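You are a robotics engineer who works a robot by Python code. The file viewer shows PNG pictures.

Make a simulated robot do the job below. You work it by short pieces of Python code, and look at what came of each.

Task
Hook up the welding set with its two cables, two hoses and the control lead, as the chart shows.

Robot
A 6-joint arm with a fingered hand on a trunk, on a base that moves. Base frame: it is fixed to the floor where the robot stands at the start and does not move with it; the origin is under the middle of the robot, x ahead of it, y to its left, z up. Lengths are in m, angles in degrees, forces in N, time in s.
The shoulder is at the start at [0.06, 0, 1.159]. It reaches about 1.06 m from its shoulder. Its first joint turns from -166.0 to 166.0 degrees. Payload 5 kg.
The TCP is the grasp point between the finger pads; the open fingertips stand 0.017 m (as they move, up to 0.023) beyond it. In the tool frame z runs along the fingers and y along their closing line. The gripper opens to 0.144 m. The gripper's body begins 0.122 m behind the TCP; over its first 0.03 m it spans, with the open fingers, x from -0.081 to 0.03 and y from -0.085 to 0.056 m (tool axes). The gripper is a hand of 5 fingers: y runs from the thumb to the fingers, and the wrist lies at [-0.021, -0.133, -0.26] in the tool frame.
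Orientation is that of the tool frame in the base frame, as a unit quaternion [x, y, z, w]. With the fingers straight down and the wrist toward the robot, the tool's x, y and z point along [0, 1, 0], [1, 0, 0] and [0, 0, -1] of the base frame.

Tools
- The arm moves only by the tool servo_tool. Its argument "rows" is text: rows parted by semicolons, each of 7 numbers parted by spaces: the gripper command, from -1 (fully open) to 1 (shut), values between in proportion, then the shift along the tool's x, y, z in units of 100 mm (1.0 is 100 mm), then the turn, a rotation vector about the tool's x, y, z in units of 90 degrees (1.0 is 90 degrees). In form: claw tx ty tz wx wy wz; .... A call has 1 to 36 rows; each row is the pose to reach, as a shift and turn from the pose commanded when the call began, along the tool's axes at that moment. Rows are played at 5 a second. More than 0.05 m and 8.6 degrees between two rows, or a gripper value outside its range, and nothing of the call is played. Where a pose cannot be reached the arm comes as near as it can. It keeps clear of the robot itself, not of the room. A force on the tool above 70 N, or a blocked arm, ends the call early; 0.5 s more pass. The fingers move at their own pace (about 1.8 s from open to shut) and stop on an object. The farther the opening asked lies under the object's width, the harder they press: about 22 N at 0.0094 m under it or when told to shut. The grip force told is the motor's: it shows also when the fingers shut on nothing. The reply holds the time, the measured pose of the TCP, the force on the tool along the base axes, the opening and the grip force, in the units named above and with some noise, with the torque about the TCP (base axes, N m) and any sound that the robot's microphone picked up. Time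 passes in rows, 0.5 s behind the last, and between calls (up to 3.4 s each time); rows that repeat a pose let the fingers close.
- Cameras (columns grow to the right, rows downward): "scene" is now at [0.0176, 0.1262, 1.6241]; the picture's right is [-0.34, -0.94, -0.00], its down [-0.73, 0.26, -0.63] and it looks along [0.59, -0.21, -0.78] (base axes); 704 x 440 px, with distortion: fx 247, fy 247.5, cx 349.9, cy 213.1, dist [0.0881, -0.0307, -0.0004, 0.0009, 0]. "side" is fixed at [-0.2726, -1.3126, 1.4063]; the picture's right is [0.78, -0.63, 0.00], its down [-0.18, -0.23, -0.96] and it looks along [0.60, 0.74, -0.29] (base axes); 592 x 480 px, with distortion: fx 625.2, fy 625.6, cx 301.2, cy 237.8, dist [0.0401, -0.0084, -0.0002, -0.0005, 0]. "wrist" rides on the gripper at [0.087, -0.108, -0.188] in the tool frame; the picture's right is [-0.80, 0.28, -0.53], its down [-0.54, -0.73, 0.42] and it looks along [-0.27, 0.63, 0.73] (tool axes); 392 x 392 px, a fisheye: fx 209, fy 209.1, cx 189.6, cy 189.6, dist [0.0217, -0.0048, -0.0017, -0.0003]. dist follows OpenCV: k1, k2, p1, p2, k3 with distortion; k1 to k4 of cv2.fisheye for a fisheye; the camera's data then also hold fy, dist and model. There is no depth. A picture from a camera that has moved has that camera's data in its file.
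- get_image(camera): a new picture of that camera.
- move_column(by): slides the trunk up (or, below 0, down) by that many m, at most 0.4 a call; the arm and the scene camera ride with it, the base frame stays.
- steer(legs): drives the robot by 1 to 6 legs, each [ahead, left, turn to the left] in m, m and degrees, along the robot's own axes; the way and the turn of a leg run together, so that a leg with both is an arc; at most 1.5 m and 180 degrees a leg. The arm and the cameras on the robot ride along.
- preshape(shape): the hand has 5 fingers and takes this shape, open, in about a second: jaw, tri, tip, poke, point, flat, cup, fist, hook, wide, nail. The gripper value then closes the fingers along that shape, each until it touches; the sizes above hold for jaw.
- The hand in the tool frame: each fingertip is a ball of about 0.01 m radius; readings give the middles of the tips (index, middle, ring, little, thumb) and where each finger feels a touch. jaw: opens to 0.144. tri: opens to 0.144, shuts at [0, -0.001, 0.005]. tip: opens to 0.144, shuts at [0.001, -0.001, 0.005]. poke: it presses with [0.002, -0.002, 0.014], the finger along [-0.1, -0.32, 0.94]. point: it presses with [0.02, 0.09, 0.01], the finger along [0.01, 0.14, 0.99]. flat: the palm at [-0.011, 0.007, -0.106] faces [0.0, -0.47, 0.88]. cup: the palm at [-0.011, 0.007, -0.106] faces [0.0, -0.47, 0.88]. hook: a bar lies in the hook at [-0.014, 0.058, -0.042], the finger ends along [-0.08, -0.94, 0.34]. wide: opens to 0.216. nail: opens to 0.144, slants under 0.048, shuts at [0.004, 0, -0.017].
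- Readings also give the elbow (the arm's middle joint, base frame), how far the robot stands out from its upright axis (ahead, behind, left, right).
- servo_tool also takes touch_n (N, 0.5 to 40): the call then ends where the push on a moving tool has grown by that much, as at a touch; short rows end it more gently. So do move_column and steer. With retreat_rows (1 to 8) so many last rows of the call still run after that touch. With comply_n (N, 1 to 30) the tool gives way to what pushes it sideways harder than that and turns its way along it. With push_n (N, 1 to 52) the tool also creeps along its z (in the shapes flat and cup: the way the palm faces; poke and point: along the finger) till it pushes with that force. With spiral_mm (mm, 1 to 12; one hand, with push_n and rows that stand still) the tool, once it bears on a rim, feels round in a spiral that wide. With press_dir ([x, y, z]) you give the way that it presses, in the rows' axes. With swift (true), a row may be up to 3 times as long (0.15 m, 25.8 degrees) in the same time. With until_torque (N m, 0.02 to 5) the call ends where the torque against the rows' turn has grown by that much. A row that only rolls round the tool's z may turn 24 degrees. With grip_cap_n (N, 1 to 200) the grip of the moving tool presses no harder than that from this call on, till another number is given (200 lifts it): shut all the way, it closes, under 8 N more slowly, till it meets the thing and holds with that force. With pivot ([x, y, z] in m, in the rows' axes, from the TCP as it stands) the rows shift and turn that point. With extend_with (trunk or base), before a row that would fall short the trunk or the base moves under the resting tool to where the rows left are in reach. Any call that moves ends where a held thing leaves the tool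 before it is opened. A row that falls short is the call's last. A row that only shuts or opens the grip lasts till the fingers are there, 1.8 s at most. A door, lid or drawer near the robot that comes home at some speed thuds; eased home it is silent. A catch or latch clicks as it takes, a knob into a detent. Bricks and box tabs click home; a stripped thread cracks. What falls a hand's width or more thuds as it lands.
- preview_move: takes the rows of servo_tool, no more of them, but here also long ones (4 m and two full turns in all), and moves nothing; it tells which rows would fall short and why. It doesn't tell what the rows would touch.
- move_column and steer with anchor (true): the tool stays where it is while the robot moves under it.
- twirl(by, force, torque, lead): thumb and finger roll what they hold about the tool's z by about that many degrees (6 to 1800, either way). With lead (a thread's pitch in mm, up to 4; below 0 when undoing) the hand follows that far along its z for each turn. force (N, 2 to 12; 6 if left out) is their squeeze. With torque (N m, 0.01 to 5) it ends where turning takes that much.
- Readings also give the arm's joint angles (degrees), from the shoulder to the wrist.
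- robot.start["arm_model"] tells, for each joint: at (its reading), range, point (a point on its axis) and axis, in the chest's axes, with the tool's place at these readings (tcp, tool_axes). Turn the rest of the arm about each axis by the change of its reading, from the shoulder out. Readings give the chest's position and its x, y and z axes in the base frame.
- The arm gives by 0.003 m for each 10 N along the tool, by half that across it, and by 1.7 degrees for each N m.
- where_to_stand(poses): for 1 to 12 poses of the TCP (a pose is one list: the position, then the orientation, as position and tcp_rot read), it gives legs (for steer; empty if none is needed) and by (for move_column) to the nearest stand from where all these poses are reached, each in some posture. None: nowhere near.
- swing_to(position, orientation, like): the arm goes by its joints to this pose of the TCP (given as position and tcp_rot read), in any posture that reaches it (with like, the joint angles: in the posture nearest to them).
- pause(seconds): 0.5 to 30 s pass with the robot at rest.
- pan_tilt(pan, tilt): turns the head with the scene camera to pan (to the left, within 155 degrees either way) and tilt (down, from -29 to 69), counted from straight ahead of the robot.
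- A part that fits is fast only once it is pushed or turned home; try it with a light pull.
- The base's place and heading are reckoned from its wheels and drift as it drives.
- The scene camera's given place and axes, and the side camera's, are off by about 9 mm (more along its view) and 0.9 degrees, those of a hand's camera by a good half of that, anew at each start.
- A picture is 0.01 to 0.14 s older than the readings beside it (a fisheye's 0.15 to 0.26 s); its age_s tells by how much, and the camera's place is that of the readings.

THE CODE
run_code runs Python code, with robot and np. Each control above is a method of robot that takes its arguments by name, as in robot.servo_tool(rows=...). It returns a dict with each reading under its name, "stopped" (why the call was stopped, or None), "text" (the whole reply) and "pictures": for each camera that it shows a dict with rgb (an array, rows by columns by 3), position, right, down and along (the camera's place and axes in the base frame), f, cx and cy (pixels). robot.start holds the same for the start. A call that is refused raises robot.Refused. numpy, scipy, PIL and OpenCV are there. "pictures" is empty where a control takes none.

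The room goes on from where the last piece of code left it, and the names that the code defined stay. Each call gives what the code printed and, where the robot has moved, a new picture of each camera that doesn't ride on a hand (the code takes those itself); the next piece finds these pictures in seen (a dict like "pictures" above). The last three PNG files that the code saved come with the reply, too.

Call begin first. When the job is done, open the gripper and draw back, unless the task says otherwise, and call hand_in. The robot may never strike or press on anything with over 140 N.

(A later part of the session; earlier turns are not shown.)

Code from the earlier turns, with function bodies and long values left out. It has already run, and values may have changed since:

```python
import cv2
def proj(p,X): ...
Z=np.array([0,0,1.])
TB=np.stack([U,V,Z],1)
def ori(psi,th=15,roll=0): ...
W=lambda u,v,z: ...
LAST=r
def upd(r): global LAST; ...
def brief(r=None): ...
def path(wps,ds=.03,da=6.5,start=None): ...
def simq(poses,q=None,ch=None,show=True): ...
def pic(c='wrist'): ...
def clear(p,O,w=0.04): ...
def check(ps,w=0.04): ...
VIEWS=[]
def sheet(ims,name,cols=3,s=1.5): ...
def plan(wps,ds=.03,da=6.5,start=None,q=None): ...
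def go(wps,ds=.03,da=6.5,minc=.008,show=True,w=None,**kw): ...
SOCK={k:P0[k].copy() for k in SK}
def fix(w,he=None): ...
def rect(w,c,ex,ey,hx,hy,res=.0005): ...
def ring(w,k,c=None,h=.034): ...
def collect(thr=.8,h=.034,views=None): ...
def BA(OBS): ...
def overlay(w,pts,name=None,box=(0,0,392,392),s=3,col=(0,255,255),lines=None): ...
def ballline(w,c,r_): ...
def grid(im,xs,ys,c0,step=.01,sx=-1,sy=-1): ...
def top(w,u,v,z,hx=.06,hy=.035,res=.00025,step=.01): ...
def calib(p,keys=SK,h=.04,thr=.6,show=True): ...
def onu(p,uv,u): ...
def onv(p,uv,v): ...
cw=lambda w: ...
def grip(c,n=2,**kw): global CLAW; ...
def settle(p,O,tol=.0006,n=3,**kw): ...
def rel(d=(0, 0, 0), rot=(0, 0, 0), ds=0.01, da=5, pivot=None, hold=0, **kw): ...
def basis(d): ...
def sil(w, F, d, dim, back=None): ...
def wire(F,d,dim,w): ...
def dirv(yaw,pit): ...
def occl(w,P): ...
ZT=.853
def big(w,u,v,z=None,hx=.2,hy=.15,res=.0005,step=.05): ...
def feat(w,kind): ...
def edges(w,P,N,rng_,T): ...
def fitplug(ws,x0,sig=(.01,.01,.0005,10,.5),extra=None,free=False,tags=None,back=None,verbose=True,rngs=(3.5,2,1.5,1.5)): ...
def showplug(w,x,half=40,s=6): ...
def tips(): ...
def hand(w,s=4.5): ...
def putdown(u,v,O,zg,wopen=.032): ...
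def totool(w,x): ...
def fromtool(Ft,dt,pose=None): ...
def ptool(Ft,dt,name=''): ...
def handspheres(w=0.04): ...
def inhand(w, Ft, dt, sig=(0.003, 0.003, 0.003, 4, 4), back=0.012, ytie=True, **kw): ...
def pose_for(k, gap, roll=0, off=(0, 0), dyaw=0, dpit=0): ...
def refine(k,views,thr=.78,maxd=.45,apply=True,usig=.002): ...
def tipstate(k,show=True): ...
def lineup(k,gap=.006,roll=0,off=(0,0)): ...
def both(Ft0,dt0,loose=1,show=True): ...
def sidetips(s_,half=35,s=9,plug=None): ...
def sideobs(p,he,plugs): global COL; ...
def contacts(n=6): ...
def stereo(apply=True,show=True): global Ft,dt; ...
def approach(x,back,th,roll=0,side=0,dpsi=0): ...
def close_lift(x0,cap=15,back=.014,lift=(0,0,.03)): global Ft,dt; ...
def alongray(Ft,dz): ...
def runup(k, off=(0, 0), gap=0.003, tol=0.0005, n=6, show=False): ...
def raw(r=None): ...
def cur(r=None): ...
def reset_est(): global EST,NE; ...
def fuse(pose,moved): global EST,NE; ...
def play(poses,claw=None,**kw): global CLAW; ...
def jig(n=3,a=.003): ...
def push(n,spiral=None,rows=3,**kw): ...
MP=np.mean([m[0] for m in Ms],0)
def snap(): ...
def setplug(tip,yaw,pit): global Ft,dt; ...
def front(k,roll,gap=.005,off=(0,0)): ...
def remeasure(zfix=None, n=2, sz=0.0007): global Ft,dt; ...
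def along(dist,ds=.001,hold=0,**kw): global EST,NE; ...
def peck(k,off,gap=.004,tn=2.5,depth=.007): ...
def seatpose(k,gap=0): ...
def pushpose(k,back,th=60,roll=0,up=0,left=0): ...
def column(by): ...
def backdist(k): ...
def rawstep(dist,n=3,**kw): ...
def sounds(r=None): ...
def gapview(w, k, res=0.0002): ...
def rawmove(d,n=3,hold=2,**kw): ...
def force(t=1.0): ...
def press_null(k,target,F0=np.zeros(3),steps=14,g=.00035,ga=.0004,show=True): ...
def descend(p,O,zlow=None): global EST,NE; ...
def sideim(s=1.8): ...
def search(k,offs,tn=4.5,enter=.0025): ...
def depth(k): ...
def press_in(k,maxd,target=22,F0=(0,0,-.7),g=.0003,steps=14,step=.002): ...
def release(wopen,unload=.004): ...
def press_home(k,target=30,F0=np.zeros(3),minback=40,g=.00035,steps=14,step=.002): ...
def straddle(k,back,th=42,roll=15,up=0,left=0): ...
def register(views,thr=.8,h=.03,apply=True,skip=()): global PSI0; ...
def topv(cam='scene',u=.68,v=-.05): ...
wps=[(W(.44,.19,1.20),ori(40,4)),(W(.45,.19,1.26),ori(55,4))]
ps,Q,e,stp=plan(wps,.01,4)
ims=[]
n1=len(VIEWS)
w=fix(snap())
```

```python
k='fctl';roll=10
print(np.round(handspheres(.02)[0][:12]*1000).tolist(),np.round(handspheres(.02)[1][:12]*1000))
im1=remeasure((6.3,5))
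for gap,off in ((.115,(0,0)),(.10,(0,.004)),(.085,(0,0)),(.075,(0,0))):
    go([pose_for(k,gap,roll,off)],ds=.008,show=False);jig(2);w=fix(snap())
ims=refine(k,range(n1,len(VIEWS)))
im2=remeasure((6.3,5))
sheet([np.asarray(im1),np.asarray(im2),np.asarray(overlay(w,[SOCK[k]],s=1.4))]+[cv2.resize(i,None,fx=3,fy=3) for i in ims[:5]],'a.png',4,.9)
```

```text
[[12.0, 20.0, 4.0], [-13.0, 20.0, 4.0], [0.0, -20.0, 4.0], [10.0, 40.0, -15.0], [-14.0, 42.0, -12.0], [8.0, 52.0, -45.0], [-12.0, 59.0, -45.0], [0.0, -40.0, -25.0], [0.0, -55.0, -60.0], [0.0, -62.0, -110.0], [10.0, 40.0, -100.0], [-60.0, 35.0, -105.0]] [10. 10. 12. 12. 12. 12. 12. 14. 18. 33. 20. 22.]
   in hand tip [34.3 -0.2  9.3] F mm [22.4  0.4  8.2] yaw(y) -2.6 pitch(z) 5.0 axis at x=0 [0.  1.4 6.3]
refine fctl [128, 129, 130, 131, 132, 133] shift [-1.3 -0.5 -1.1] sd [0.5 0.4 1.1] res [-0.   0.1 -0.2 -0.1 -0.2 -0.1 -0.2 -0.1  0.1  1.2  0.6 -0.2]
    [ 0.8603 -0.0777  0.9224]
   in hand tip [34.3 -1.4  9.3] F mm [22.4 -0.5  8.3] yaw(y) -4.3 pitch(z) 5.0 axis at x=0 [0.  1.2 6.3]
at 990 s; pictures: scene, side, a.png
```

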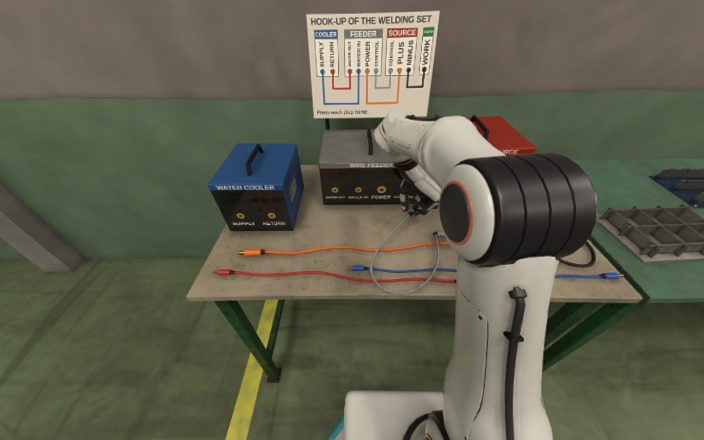

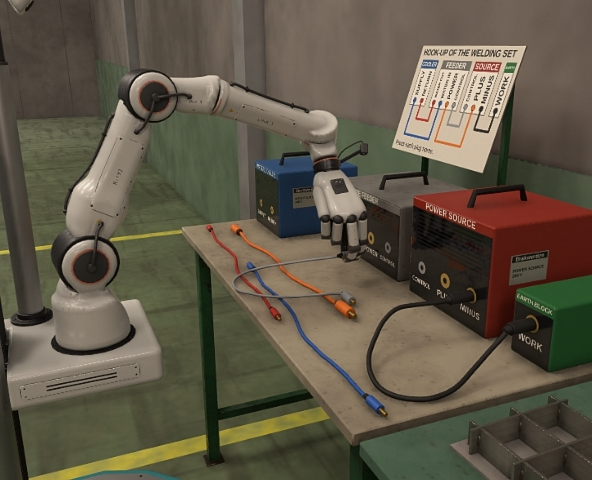

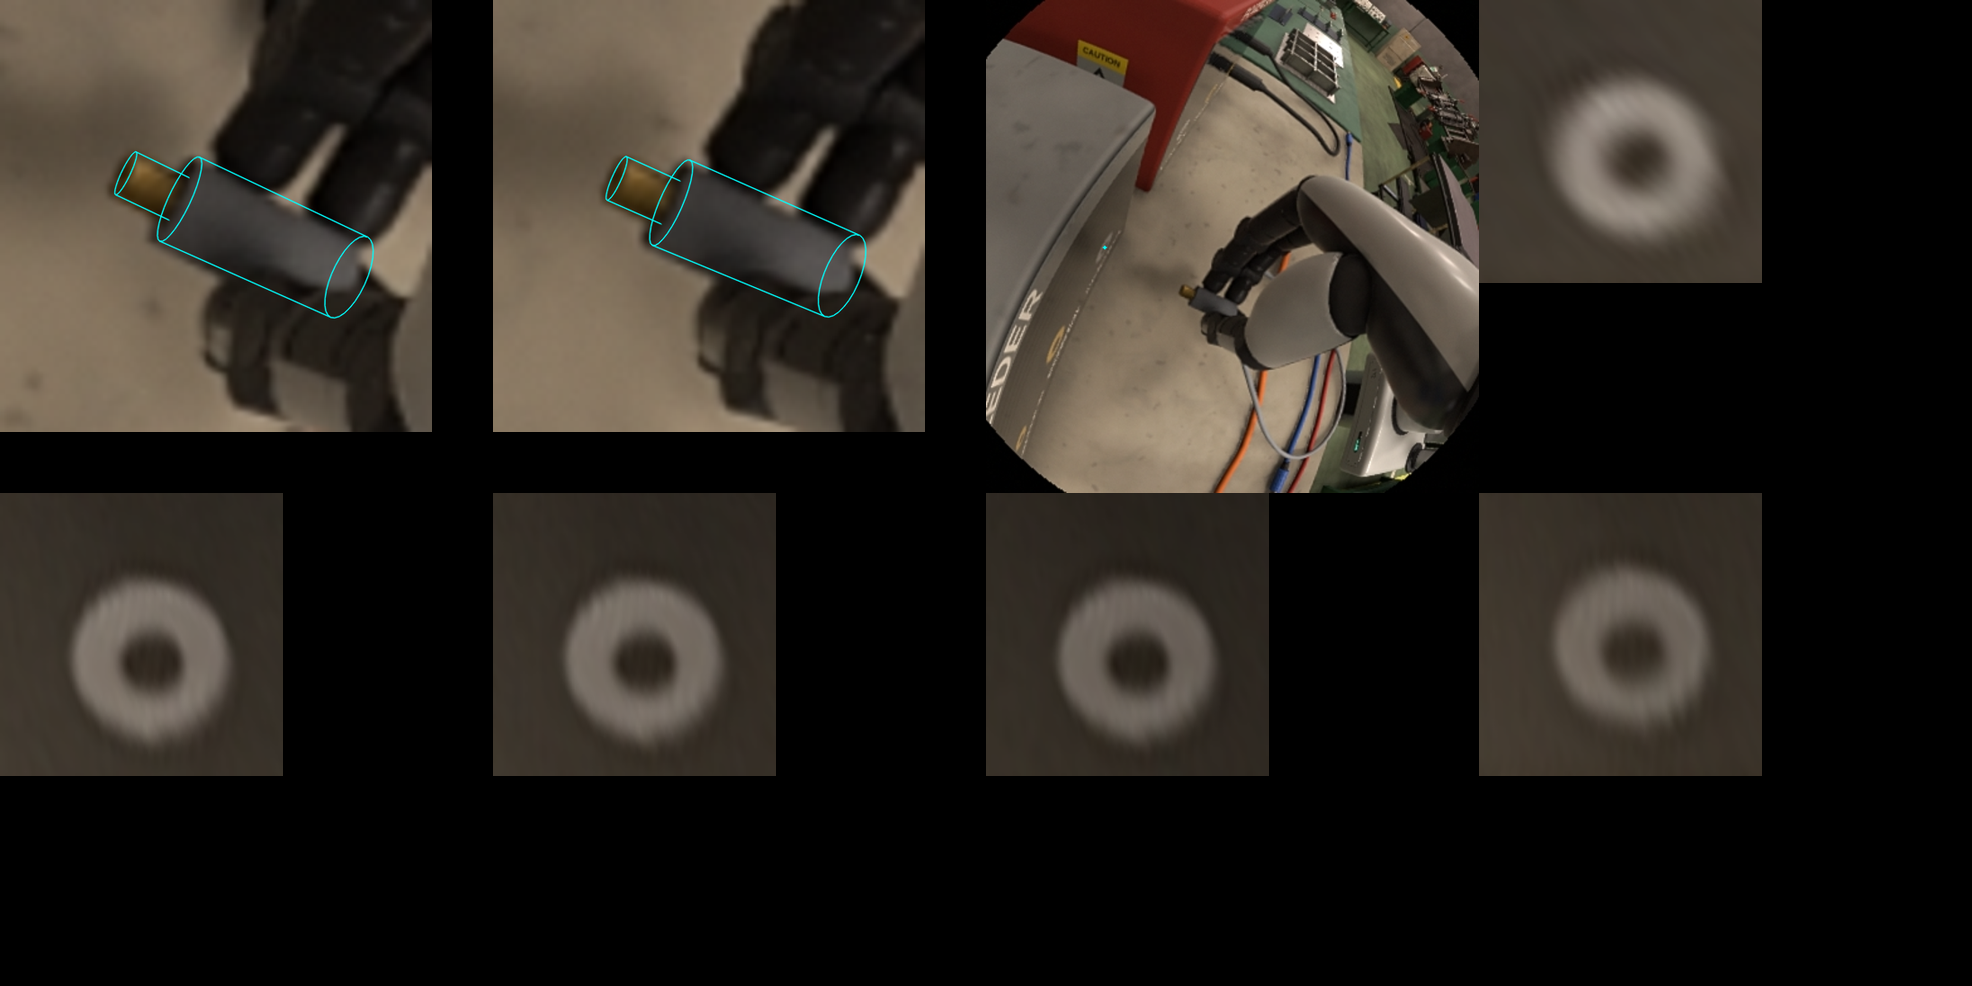

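```python
im2=remeasure((6.3,7))
front(k,roll,.006);brief()
p,O=cur();los=(p+O@MP-SOCK[k])@TB;los=los[1:]/np.linalg.norm(los[1:]);print('los',los)
offs=[tuple(los*s_) for s_ in (0,1.8,-1.8,3.6,-3.6)]
ok=search(k,offs,tn=4)
brief();w=fix(snap());sheet([np.asarray(hand(w)),np.asarray(sideim(2))],'a.png',2,1)
```

```text
in hand tip [34.1 -0.8 10.5] F mm [22.2 -0.1  9. ] yaw(y) -3.4 pitch(z) 7.0 axis at x=0 [0.  1.2 6.3]
   tip depth -6.1 left -0.1 up 0.0 mm  yaw 0.0 pitch 0.0
t 997.3 uvz [ 0.8185 -0.0776  0.9287] psi -5.1 th 6.4 roll 10.0 F [ 0.4  0.4 -0.3] T [-0.02 -0.01  0.02] w 0.0141 gf 13.9 q [-5.6, 29.6, 0.0, 75.8, -55.0, 89.8, 82.8] stop None
   >> touch: [[0.0119, 0.0093, 0.0075], [-0.0125, 0.0092, 0.0053], -, -, [-0.0005, -0.0102, 0.0063]]
los [0.2936 0.9559]
peck [0. 0.] -> depth 0.5 (left 0.3 up 0.1) F [-2.  -1.4 -0.2] stop []
peck [0.5 1.7] -> depth -1.2 (left 0.5 up 2.1) F [-1.6 -0.1  0.3] stop []
peck [-0.5 -1.7] -> depth 0.2 (left -0.5 up -1.8) F [-2.4  0.2 -0.6] stop []
peck [1.1 3.4] -> depth -0.4 (left 1.0 up 3.5) F [-2.   0.5  0.5] stop []
peck [-1.1 -3.4] -> depth 0.6 (left -0.9 up -3.4) F [-2.2  0.8 -1. ] stop []
t 1016.4 uvz [ 0.8258 -0.0778  0.9261] psi -5.1 th 6.4 roll 10.0 F [-2.2  0.8 -1. ] T [0.01 0.   0.02] w 0.0138 gf 13.6 q [-5.4, 30.8, 0.0, 74.5, -55.0, 89.9, 82.5] stop stopped in row 9: the force on the tool changed by as much as was asked; the commanded pose now lies on the row's line, as far along as the tool got
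   >> touch: [[0.0108, 0.0093, 0.0076], [-0.013, 0.0098, 0.0044], -, -, [-0.0006, -0.0102, 0.0069]]
   >> stopped in row 9: the force on the tool changed by as much as was asked; the commanded pose now lies on the row's line, as far along as the tool got
at 1017 s; pictures: scene, side, a.png
```

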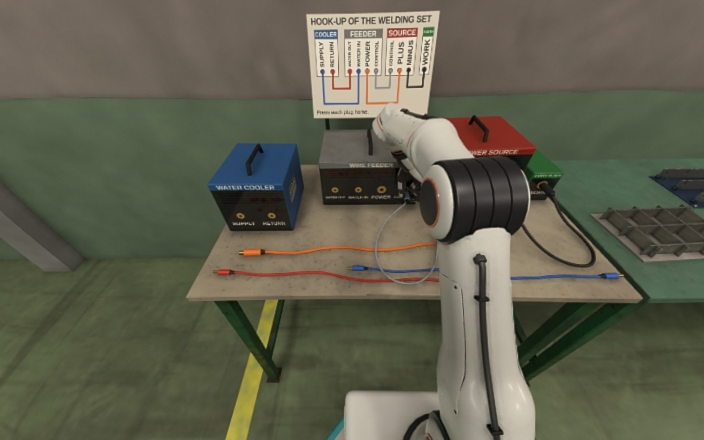

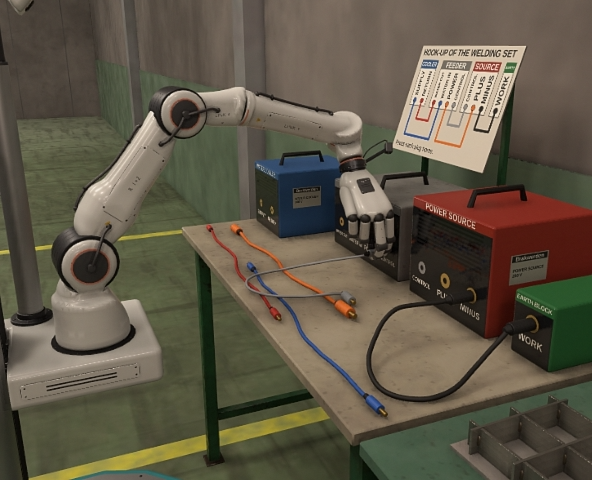

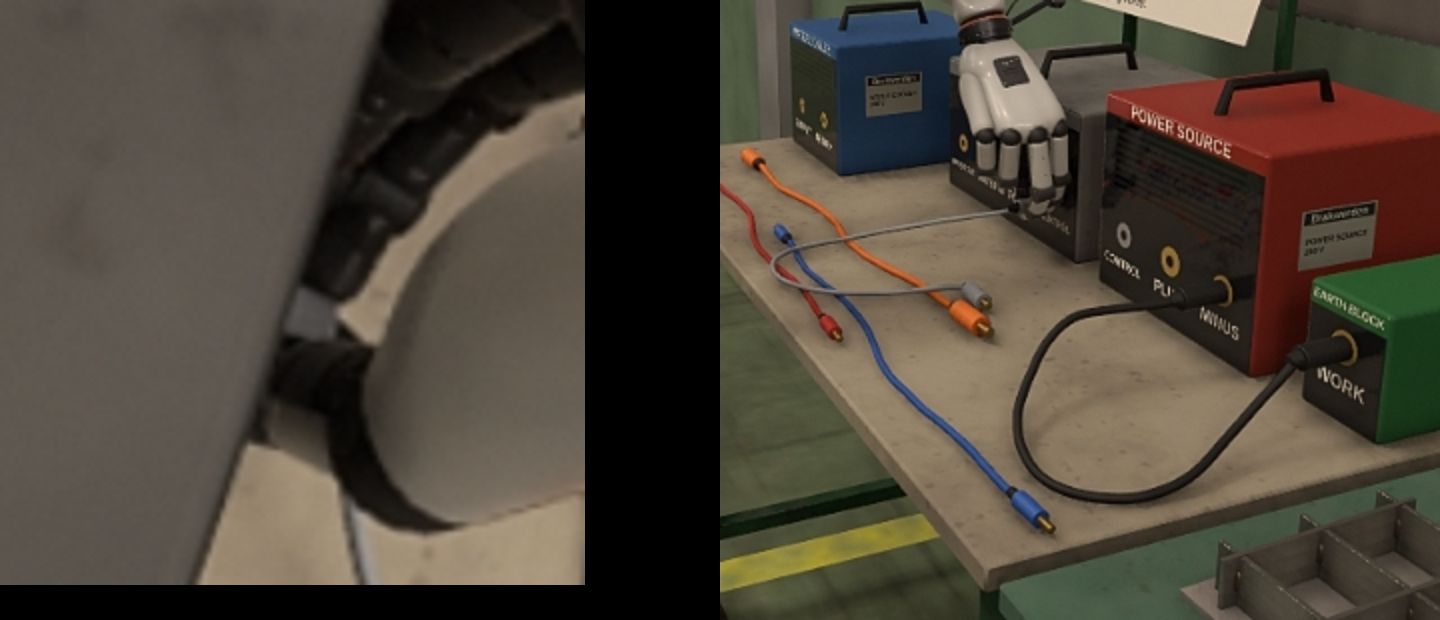

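```python
along(-.01,ds=.002)
go([pose_for(k,.06,roll),pose_for(k,.085,roll)],ds=.01,show=False);jig(2)
im2=remeasure((6.3,7),n=3);contacts(3)
n2=len(VIEWS)
for gap,rl in ((.10,-8),(.11,5),(.11,22),(.10,32),(.09,10)):
    go([pose_for(k,gap,rl)],ds=.008,da=3,show=False);jig(2);w=fix(snap());contacts(1)
ims=refine(k,range(n1,len(VIEWS)),apply=False)
ims=refine(k,range(n2,len(VIEWS)),apply=False)
im3=remeasure((6.3,7),n=3)
sheet([np.asarray(im2),np.asarray(im3)]+[cv2.resize(i,None,fx=3,fy=3) for i in ims[:6]],'a.png',4,.9)
```

```text
in hand tip [33.8 -0.2 10.4] F mm [21.9  0.3  9. ] yaw(y) -2.4 pitch(z) 7.0 axis at x=0 [0.  1.2 6.3]
   contacts [[11.1, 9.7, 8.3], [-13.6, 10.5, 5.2], [-1.1, -10.0, 7.2]] tips [[11.8, 17.1, 4.8], [-13.5, 17.0, 5.2], [0.3, -18.2, 4.2]] w 15.5
   contacts [[11.2, 9.0, 8.3], [-12.8, 9.9, 4.7], [-1.0, -9.6, 6.4]] tips [[11.8, 17.1, 4.8], [-13.5, 17.0, 5.2], [0.3, -18.2, 4.2]] w 15.4
   contacts [[11.6, 8.8, 8.4], [-12.4, 9.1, 6.8], [0.2, -9.9, 7.3]] tips [[11.9, 16.7, 5.4], [-12.1, 17.1, 4.6], [0.3, -18.2, 4.2]] w 15.3
   contacts [[12.3, 9.2, 8.0], [-13.4, 8.7, 4.8], [-0.5, -10.0, 6.0]] tips [[11.9, 16.7, 5.4], [-13.2, 16.8, 3.8], [0.3, -18.2, 4.2]] w 15.8
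   contacts [[12.3, 8.3, 8.8], [-13.1, 9.0, 5.4], [-0.2, -10.2, 6.5]] tips [[11.9, 16.7, 5.4], [-13.2, 16.8, 3.8], [0.3, -18.2, 4.2]] w 15.8
   contacts [[12.6, 9.6, 8.6], [-13.1, 8.6, 5.1], [-0.4, -9.6, 7.8]] tips [[11.9, 16.7, 5.4], [-13.4, 17.3, 5.3], [0.3, -18.2, 4.2]] w 15.8
refine fctl [128, 129, 130, 131, 132, 133, 141, 142, 143, 144, 145, 146, 147, 148] shift [0.2 0.6 0.9] sd [0.3 0.3 0.8] res [-0.3 -0.2 -0.8 -0.1 -0.8 -0.1 -0.8 -0.1 -0.5  1.3  0.1 -0.1  0.8 -0.1  0.8 -0.   0.8 -0.1  0.1  0.8  0.2  0.1  0.7  0.3 -0.1 -0.5 -0.3 -0.3]
    [ 0.8603 -0.0777  0.9224]
refine fctl [144, 145, 146, 147, 148] shift [0.  0.9 2.1] sd [0.4 0.3 1. ] res [ 0.2  0.4  0.1 -0.1  0.4  0.4 -0.4 -0.2 -0.3 -0.4]
    [ 0.8603 -0.0777  0.9224]
   in hand tip [33.9 -1.  10.5] F mm [22.  -0.3  9. ] yaw(y) -3.4 pitch(z) 7.0 axis at x=0 [0.  1.1 6.3]
at 1047 s; pictures: scene, side, a.png
```

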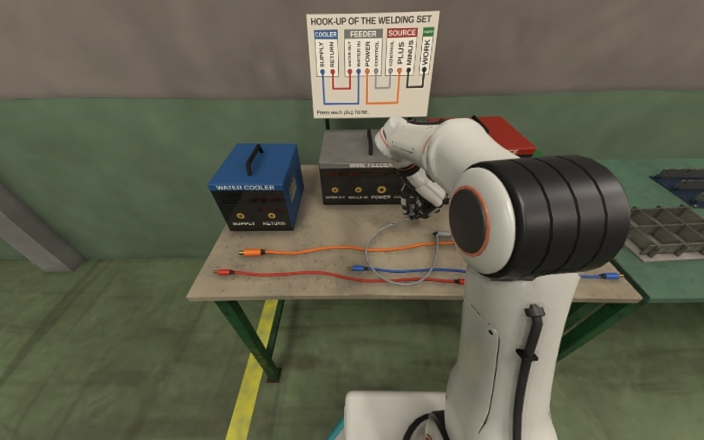

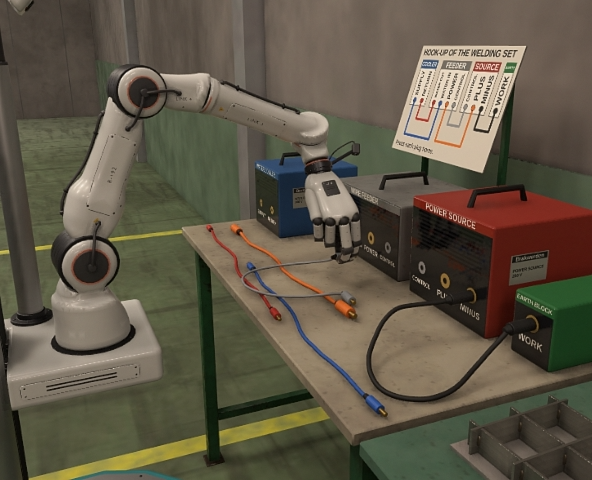

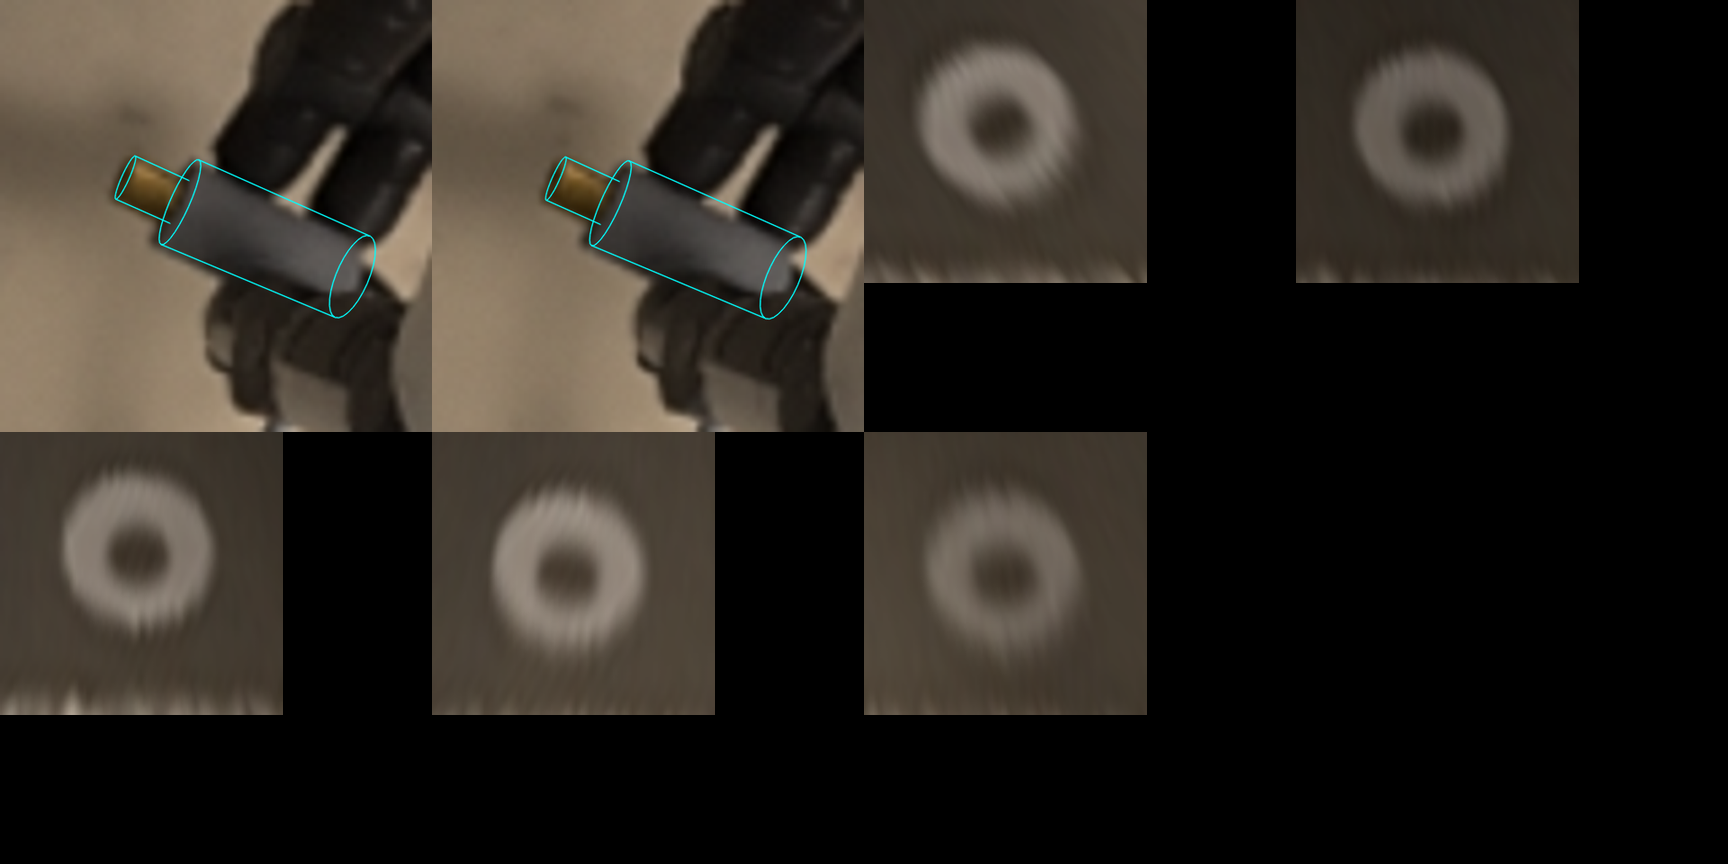

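```python
def bsearch(k,mu,tried,n=8,sl=2.3,sp=.85,tn=3.5,enter=.0028,los=(.3,.955)):
    rg=np.random.default_rng(0);los=np.array(los);pe=np.array([los[1],-los[0]]);N=6000
    P=np.array(mu)+rg.standard_t(5,(N,1))*sl*.85*los+rg.standard_t(5,(N,1))*sp*.85*pe;rc=rg.uniform(.5,1.3,N)
    ps=lambda o:1/(1+np.exp((np.linalg.norm(P-o,axis=1)-rc)/.22))
    wt=np.ones(N)
    for o in tried: wt*=1-.95*ps(np.array(o))
    G=np.array([np.array(mu)+a*los+b*pe for a in np.arange(-7,7.1,.35) for b in np.arange(-3,3.1,.3)])
    S=np.array([ps(g) for g in G])
    for i in range(n):
        j=(S@wt).argmax();o=G[j];d_,stp=peck(k,o/1000,tn=tn);tried.append(tuple(o))
        if d_>enter or not stp: print('ENTERED',o);return True
        wt*=1-.95*S[j]
    return False
TR=[(0.15,0.05),(.5,1.9),(-.5,-1.75),(1.05,3.45),(-1.,-3.4)]
front(k,roll,.006,(.001,.003))
ok=bsearch(k,(1.2,2.8),TR,n=8);brief()
```

```text
tip depth -5.6 left 1.0 up 3.0 mm  yaw 0.0 pitch 0.0
peck [1.8 4.8] -> depth 0.7 (left 1.8 up 4.9) F [-1.5 -0.7 -0.6] stop []
peck [1.7 2.3] -> depth 0.2 (left 1.8 up 2.3) F [-1.4  0.3  0.1] stop []
peck [1.2 0.9] -> depth 1.1 (left 1.1 up 1.1) F [-1.4 -0.9  0.1] stop []
peck [2.1 3.6] -> depth -0.9 (left 2.2 up 3.6) F [-2.6  0.5  0.5] stop []
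peck [2.2 6.1] -> depth 0.6 (left 2.4 up 6.1) F [-1.3 -0.6  0.2] stop []
peck [0.3 3.1] -> depth 0.2 (left 0.4 up 2.9) F [-2.3 -0.1  0.4] stop []
peck [0.9 4.7] -> depth 0.4 (left 1.1 up 4.7) F [-1.7 -0.3 -0.3] stop []
peck [-0.2  1.4] -> depth 4.7 (left -0.2 up 1.2) F [-0.8 -0.   0.1] stop []
ENTERED [-0.1845  1.3987]
t 1086.4 uvz [ 0.8301 -0.0775  0.9293] psi -5.4 th 6.0 roll 10.0 F [-0.8 -0.   0.1] T [ 0.03  0.02 -0.03] w 0.0034 gf 0.0 q [-5.4, 31.6, 0.0, 72.6, -55.5, 91.5, 81.5] stop stopped in row 13: the held thing left the tool; the commanded pose is now the measured one
   >> stopped in row 13: the held thing left the tool; the commanded pose is now the measured one
at 1086 s; pictures: scene, side
```

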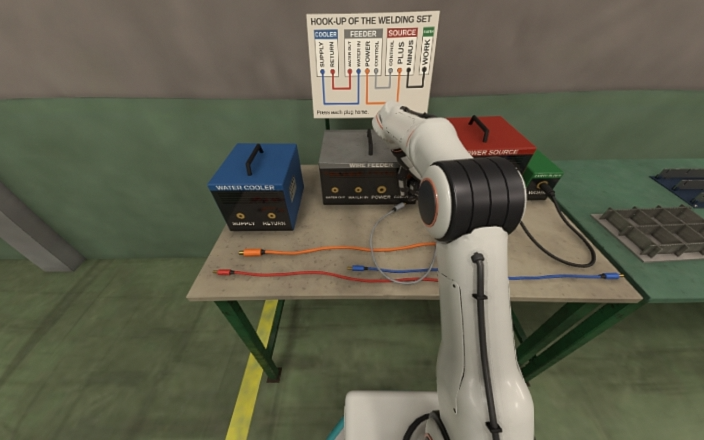

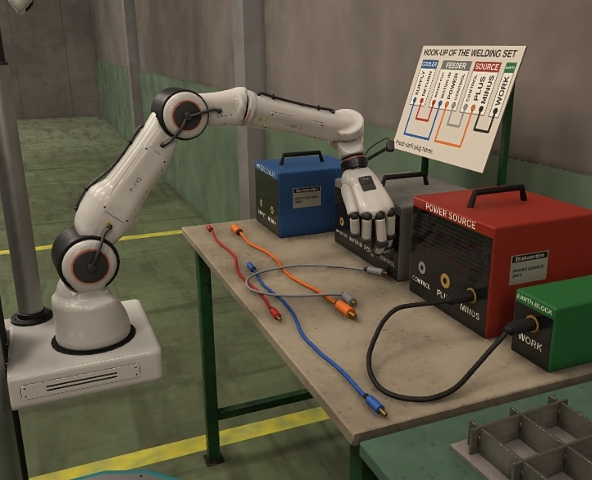

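```python
print(LAST['text'])
reset_est();along(-.03,ds=.005);grip(cw(.04),2)
go([(W(.72,-.06,.96),ori(0,4))],ds=.015);jig(2)
w=fix(snap())
sheet([big(w,.74,-.08,hx=.2,hy=.14,res=.0005),np.asarray(overlay(w,[],s=1.8)),np.asarray(sideim(2))],'a.png',2,1)
```

```text
clock: 1086.4
position: [0.775, -0.3074, 0.9293]
tcp_rot: [0.978, -0.183, 0.068, -0.076]
wrist_force: [-0.8, 0.2, 0.1]
torque: [0.03, 0.01, -0.03]
grip_width: 0.0034
grasp_force: 0.0
shape: tri
fingertips: [[0.0122, 0.011, 0.0056], [-0.0131, 0.0112, 0.0061], [-0.0351, -0.0105, -0.078], [-0.0514, -0.0123, -0.0882], [-0.0005, -0.0128, 0.004]]
joint angles: [-5.4, 31.6, 0.0, 72.6, -55.5, 91.5, 81.5]
elbow: [0.3579, -0.1284, 1.2701]
joints allow a turn about the tool's z of: [40.0, -70.0]
trunk travel left (down, up): [-0.398, 0.192]
robot x, y, heading: [0.0833, -0.0693, -16.7]
stands out: [0.816, 0.319, 0.319, 0.319]
chest position: [0.0876, -0.0683, 0.9882]
chest axes: [[0.9574, -0.2888, -0.0014], [0.2888, 0.9574, -0.0005], [0.0015, 0.0, 1.0]]
head pan, tilt: [0.0, 42.1]
stopped in row 13: the held thing left the tool; the commanded pose is now the measured one
t 1091.4 uvz [ 0.7188 -0.0603  0.9596] psi -0.0 th 4.0 roll -0.1 F [-0.5  0.6  0.2] T [ 0.03 -0.01  0.03] w 0.0394 gf 0.0 q [-13.0, 15.3, 0.0, 94.4, -66.1, 94.3, 86.1] stop None
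at 1093 s; pictures: scene, side, a.png
```

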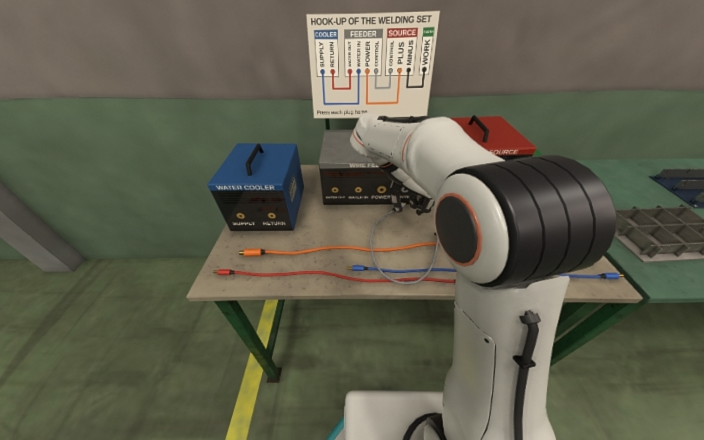

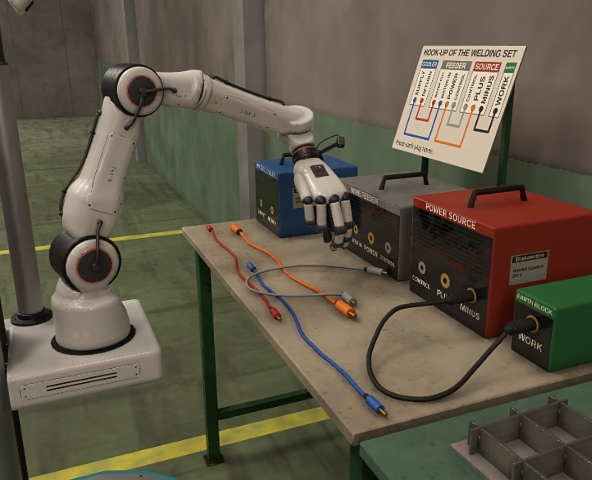

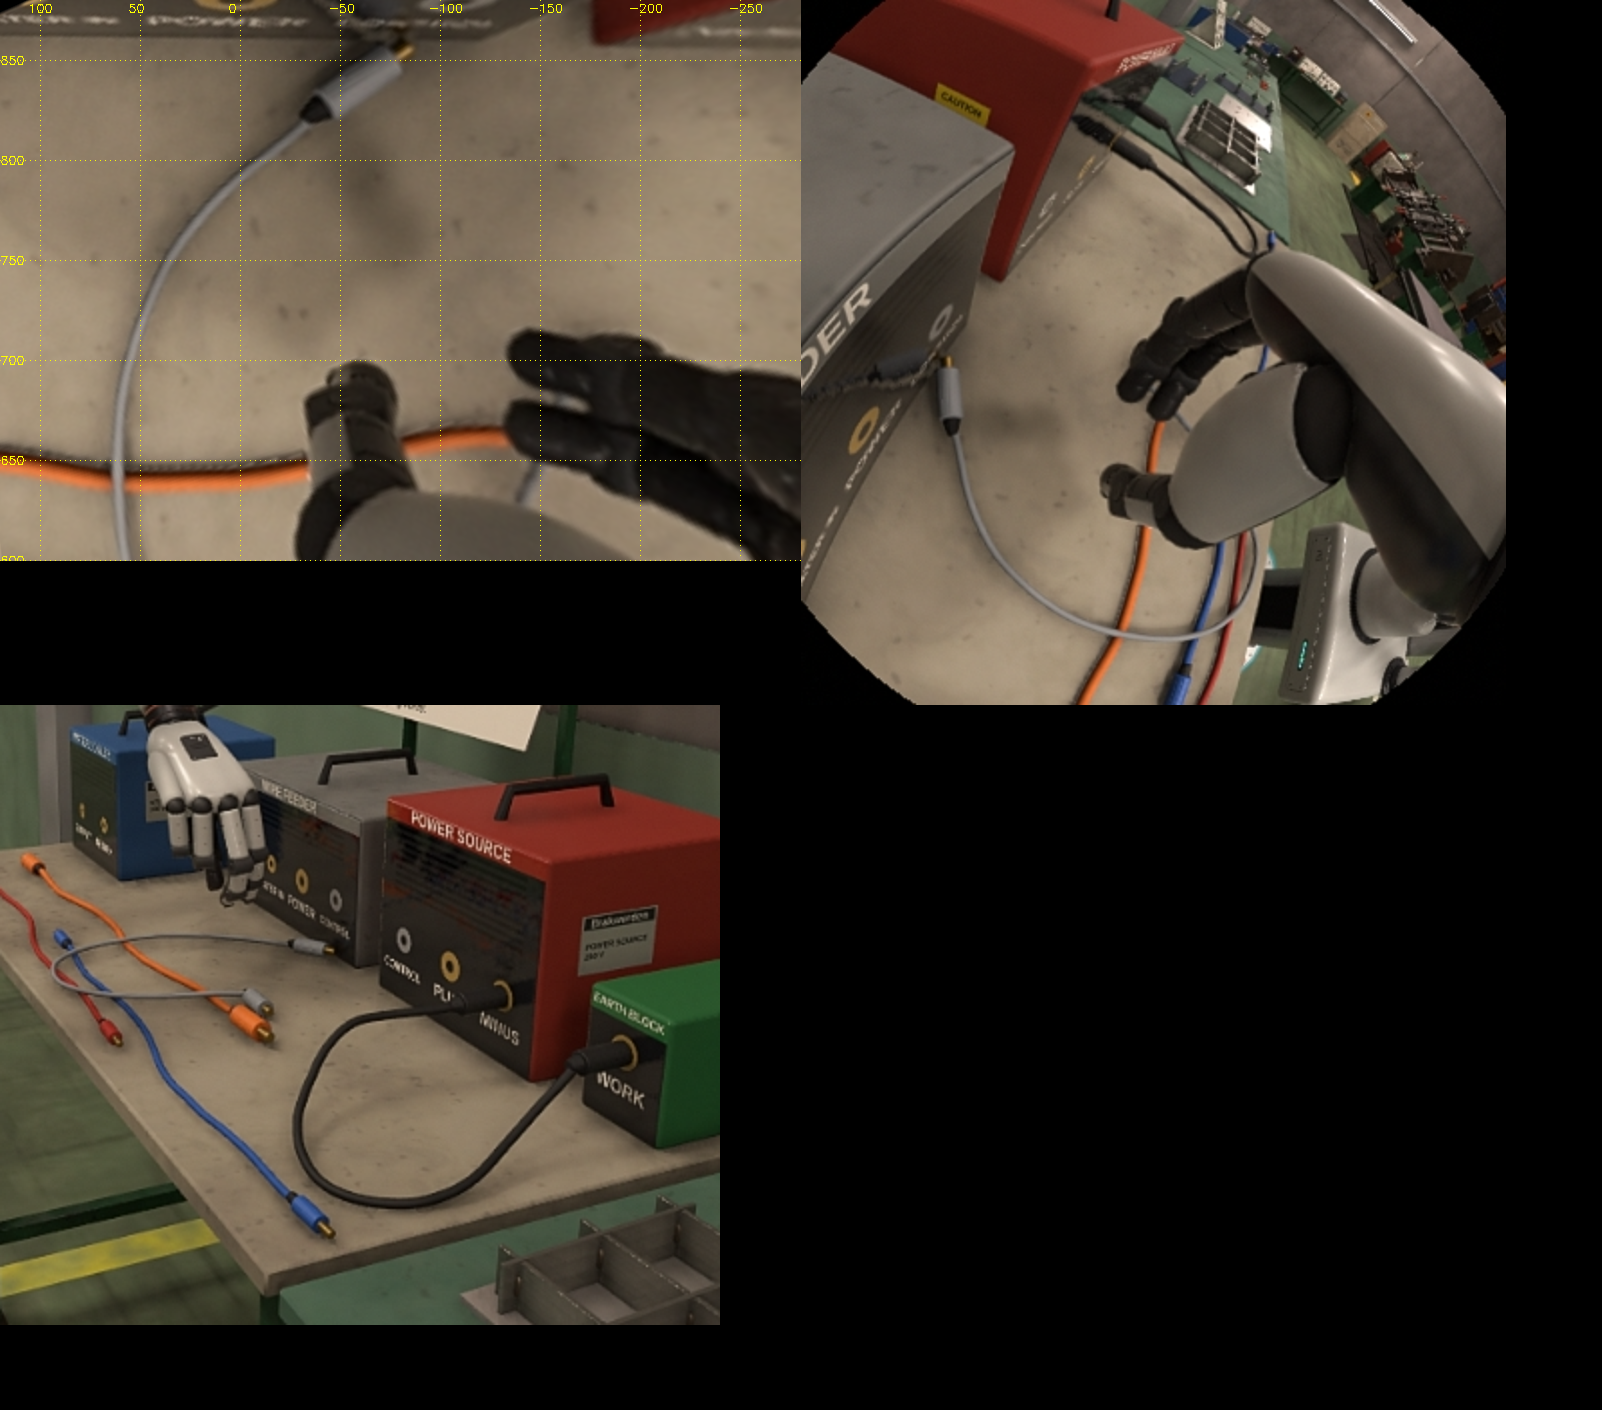

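```python
go([(W(.62,-.04,1.0),ori(0,0))],ds=.02,show=False)
upd(robot.preshape(shape='nail'));ims=[]
def sidehand(half=32,s=8):
    s_=pic('side');uv=proj(s_,cur()[0]+Z*.02);return np.asarray(overlay(s_,[],box=(int(uv[0])-half,int(uv[1])-half,int(uv[0])+half,int(uv[1])+half),s=s))
go([(W(.62,-.04,1.0),ori(60,0))],ds=.02,show=False)
for wd in (.045,.030,.022,.015,.008):
    grip(cw(wd),3);print(wd,LAST['grip_width'],np.round(np.array(LAST['fingertips'])*1000,1).tolist())
    w=fix(snap())
    if wd in (.045,.022,.008): ims+=[np.asarray(overlay(w,[],box=(125,135,295,305),s=3)),sidehand()]
sheet([ims[i] for i in (0,2,4,1,3,5)],'a.png',3,1)
```

```text
0.045 0.0415 [[2.1, 31.7, -15.8], [-13.4, -6.3, -66.0], [-35.2, -9.6, -79.5], [-51.1, -12.0, -88.2], [1.9, -33.3, -18.4]]
0.03 0.0289 [[2.8, 24.6, -15.9], [-13.0, -5.5, -67.1], [-35.4, -10.6, -77.9], [-52.4, -11.0, -87.3], [3.3, -25.9, -17.2]]
0.022 0.0206 [[4.3, 21.0, -15.7], [-13.0, -5.5, -67.1], [-35.4, -10.6, -77.9], [-52.4, -12.0, -88.5], [2.8, -20.4, -17.5]]
0.015 0.0142 [[4.0, 17.5, -16.3], [-11.8, -6.5, -67.4], [-35.0, -9.2, -78.9], [-52.4, -12.0, -88.5], [2.6, -18.3, -17.6]]
0.008 0.0057 [[3.6, 13.4, -16.6], [-12.3, -4.5, -66.8], [-35.0, -9.2, -78.9], [-52.4, -12.0, -88.5], [3.1, -13.2, -18.2]]
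at 1108 s; pictures: scene, side, a.png
```

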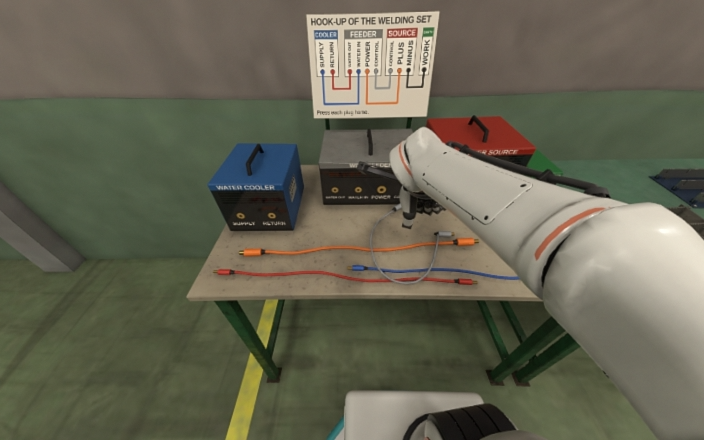

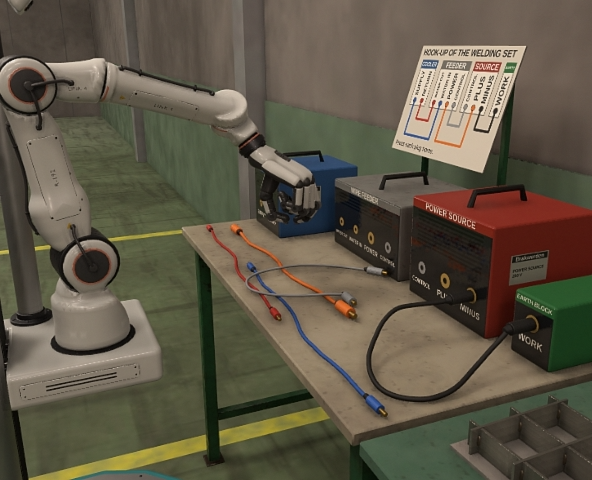

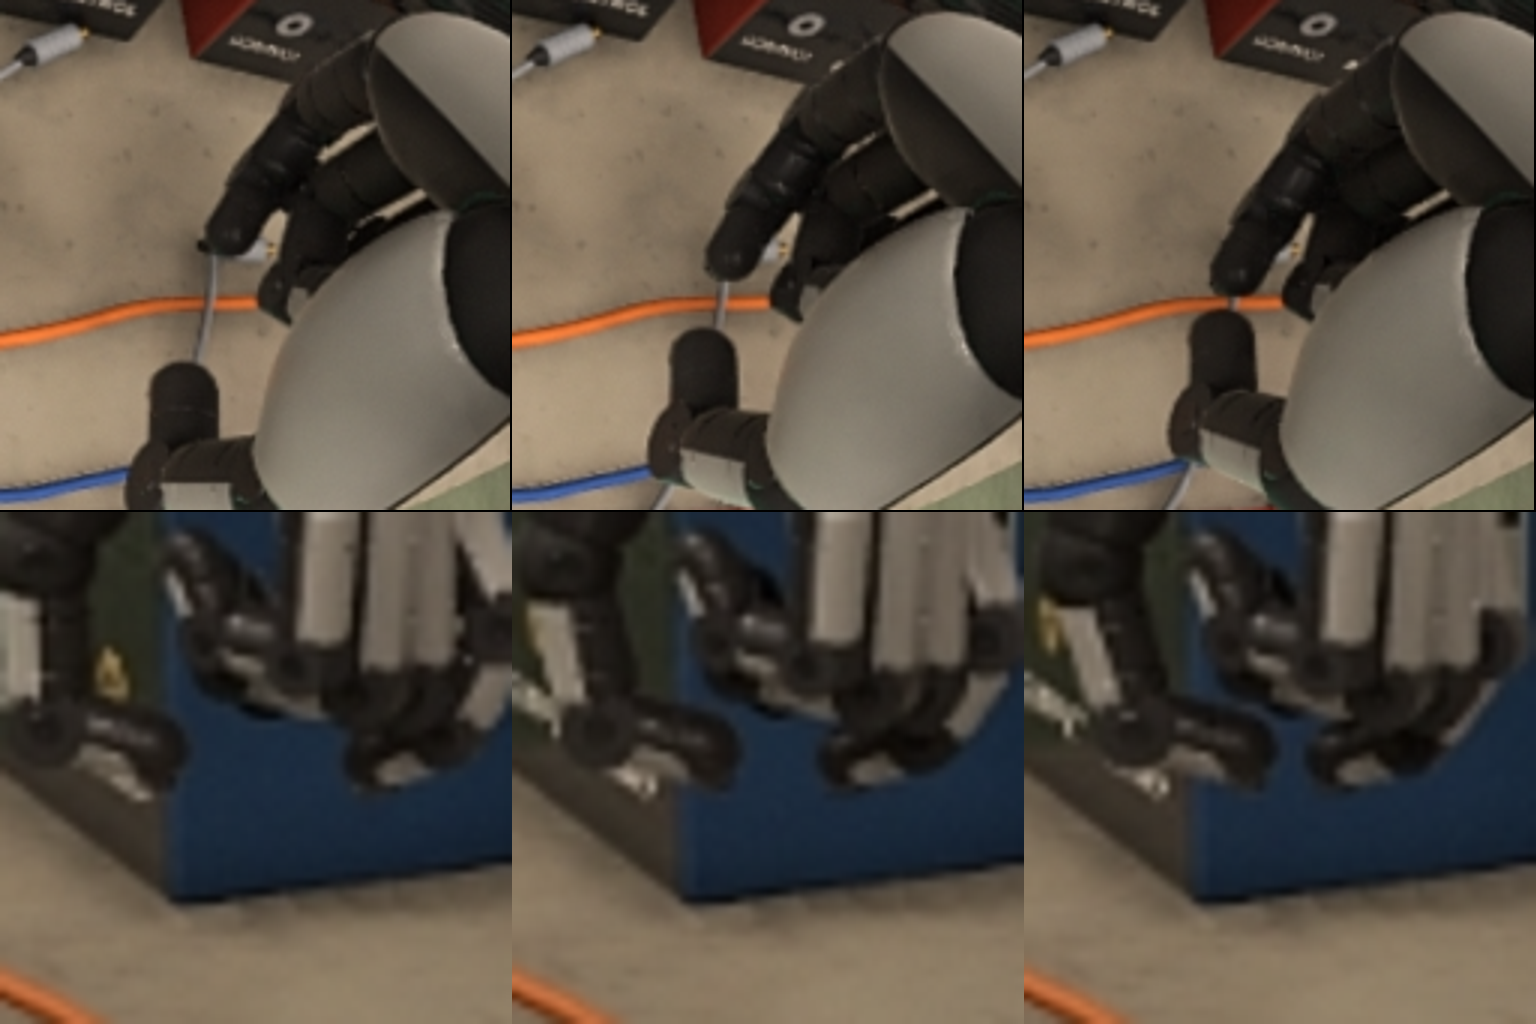

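```python
upd(robot.preshape(shape='tip'));grip(cw(.02),2,grip_cap_n=6)
O=ori(-35,28);pg=np.array([.782,.009,0])
print(clear(W(pg[0],pg[1],ZT+.014),O,.02))
go([(W(.70,-.02,.98),ori(0,15)),(W(.76,.01,.93),O)],ds=.02,show=False);jig(2)
w=fix(snap())
sheet([big(w,.78,0,hx=.12,hy=.09,res=.0003,step=.02),big(VIEWS[-7],.78,0,hx=.12,hy=.09,res=.0003,step=.02)],'a.png',2,1)
```

```text
((0.0166, 'feed', 17), -0.0061)
at 1118 s; pictures: scene, side, a.png
```

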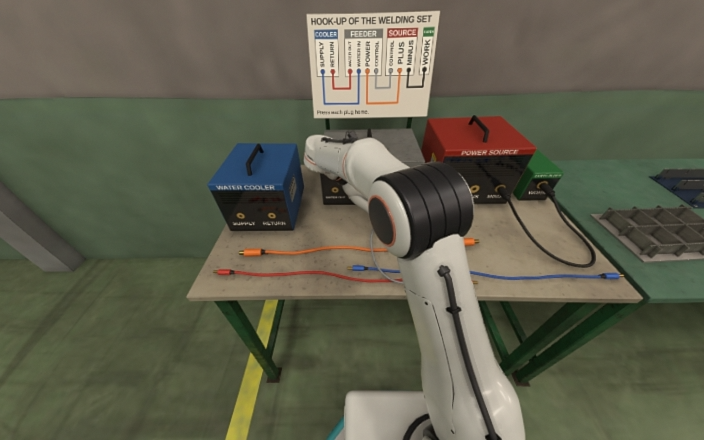

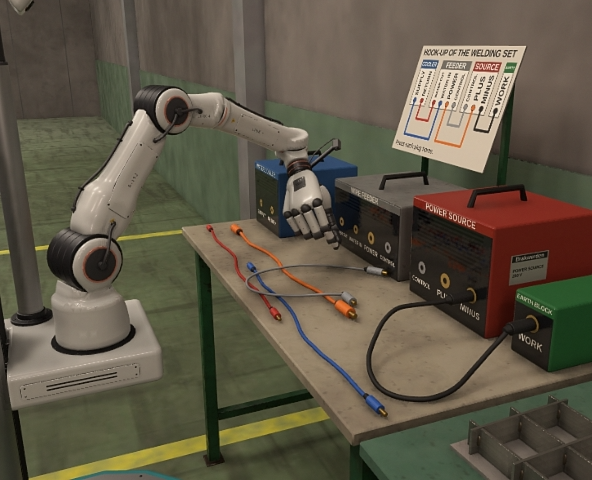

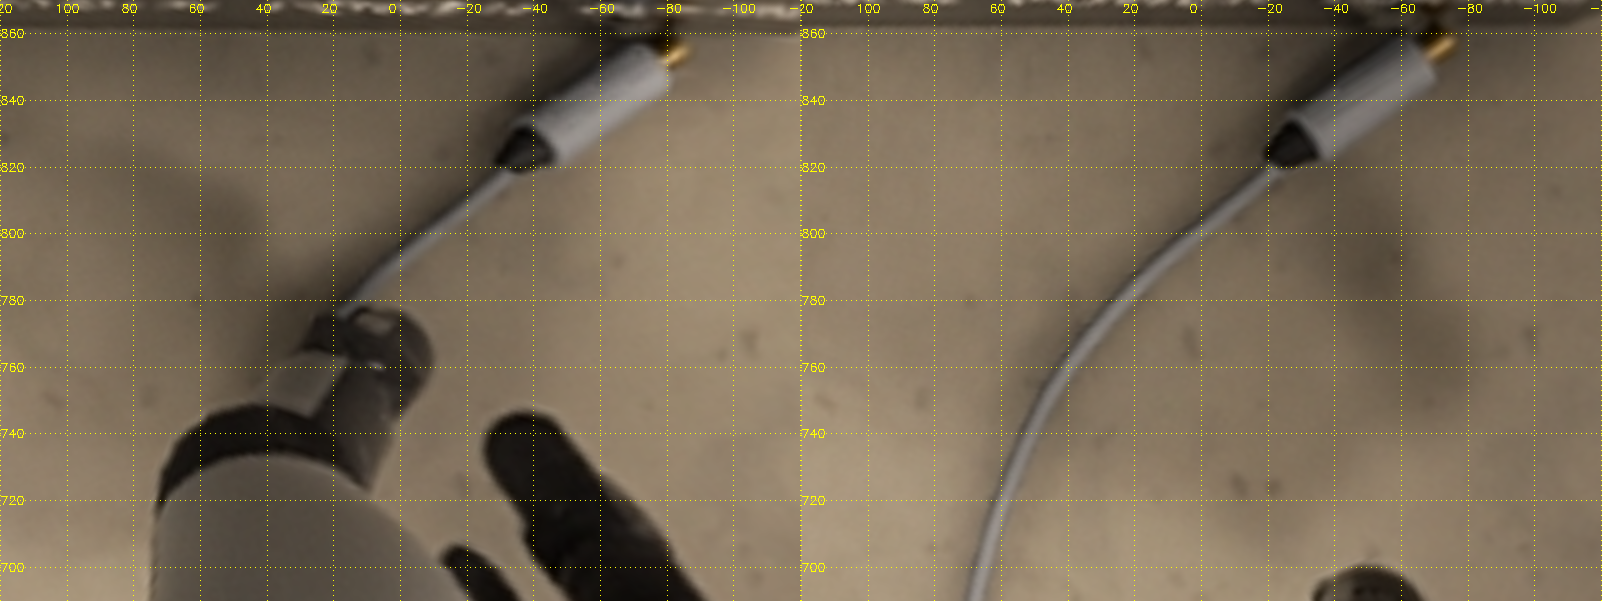

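```python
c=np.array([.001,-.001,.004]);pg=(W(.783,.009,0)-O@c)@TB
descend(pg,O)
grip(1,3,grip_cap_n=5);brief();tips()
w=fix(snap());sheet([np.asarray(hand(w)),np.asarray(sideim(2))],'a.png',2,1)
```

```text
t 1123.9 uvz [0.7784 0.0095 0.8692] psi -35.0 th 27.9 roll 0.1 F [0.8 0.8 0.1] T [ 0.01 -0.01  0.  ] w 0.0189 gf 0.2 q [-23.1, 37.3, 0.0, 80.5, -72.8, 105.0, 135.3] stop stopped in row 12: the force on the tool changed by as much as was asked; the commanded pose now lies on the row's line, as far along as the tool got
   >> touch: [-, -, -, -, [-0.0081, -0.0232, 0.0173]]
   >> stopped in row 12: the force on the tool changed by as much as was asked; the commanded pose now lies on the row's line, as far along as the tool got
t 1125.6 uvz [0.7784 0.0096 0.8697] psi -35.0 th 27.9 roll 0.2 F [0.3 0.4 1.2] T [ 0.03 -0.03 -0.01] w 0.0002 gf 5.1 q [-23.1, 37.3, 0.0, 80.4, -72.8, 105.0, 135.3] stop None
   >> touch: [-, -, -, -, [-0.0084, -0.013, 0.0169]]
   tips [[0.0022, 0.008, 0.0061], [-0.0123, -0.005, -0.0748], [-0.0001, -0.01, 0.0054]]
at 1126 s; pictures: scene, side, a.png
```

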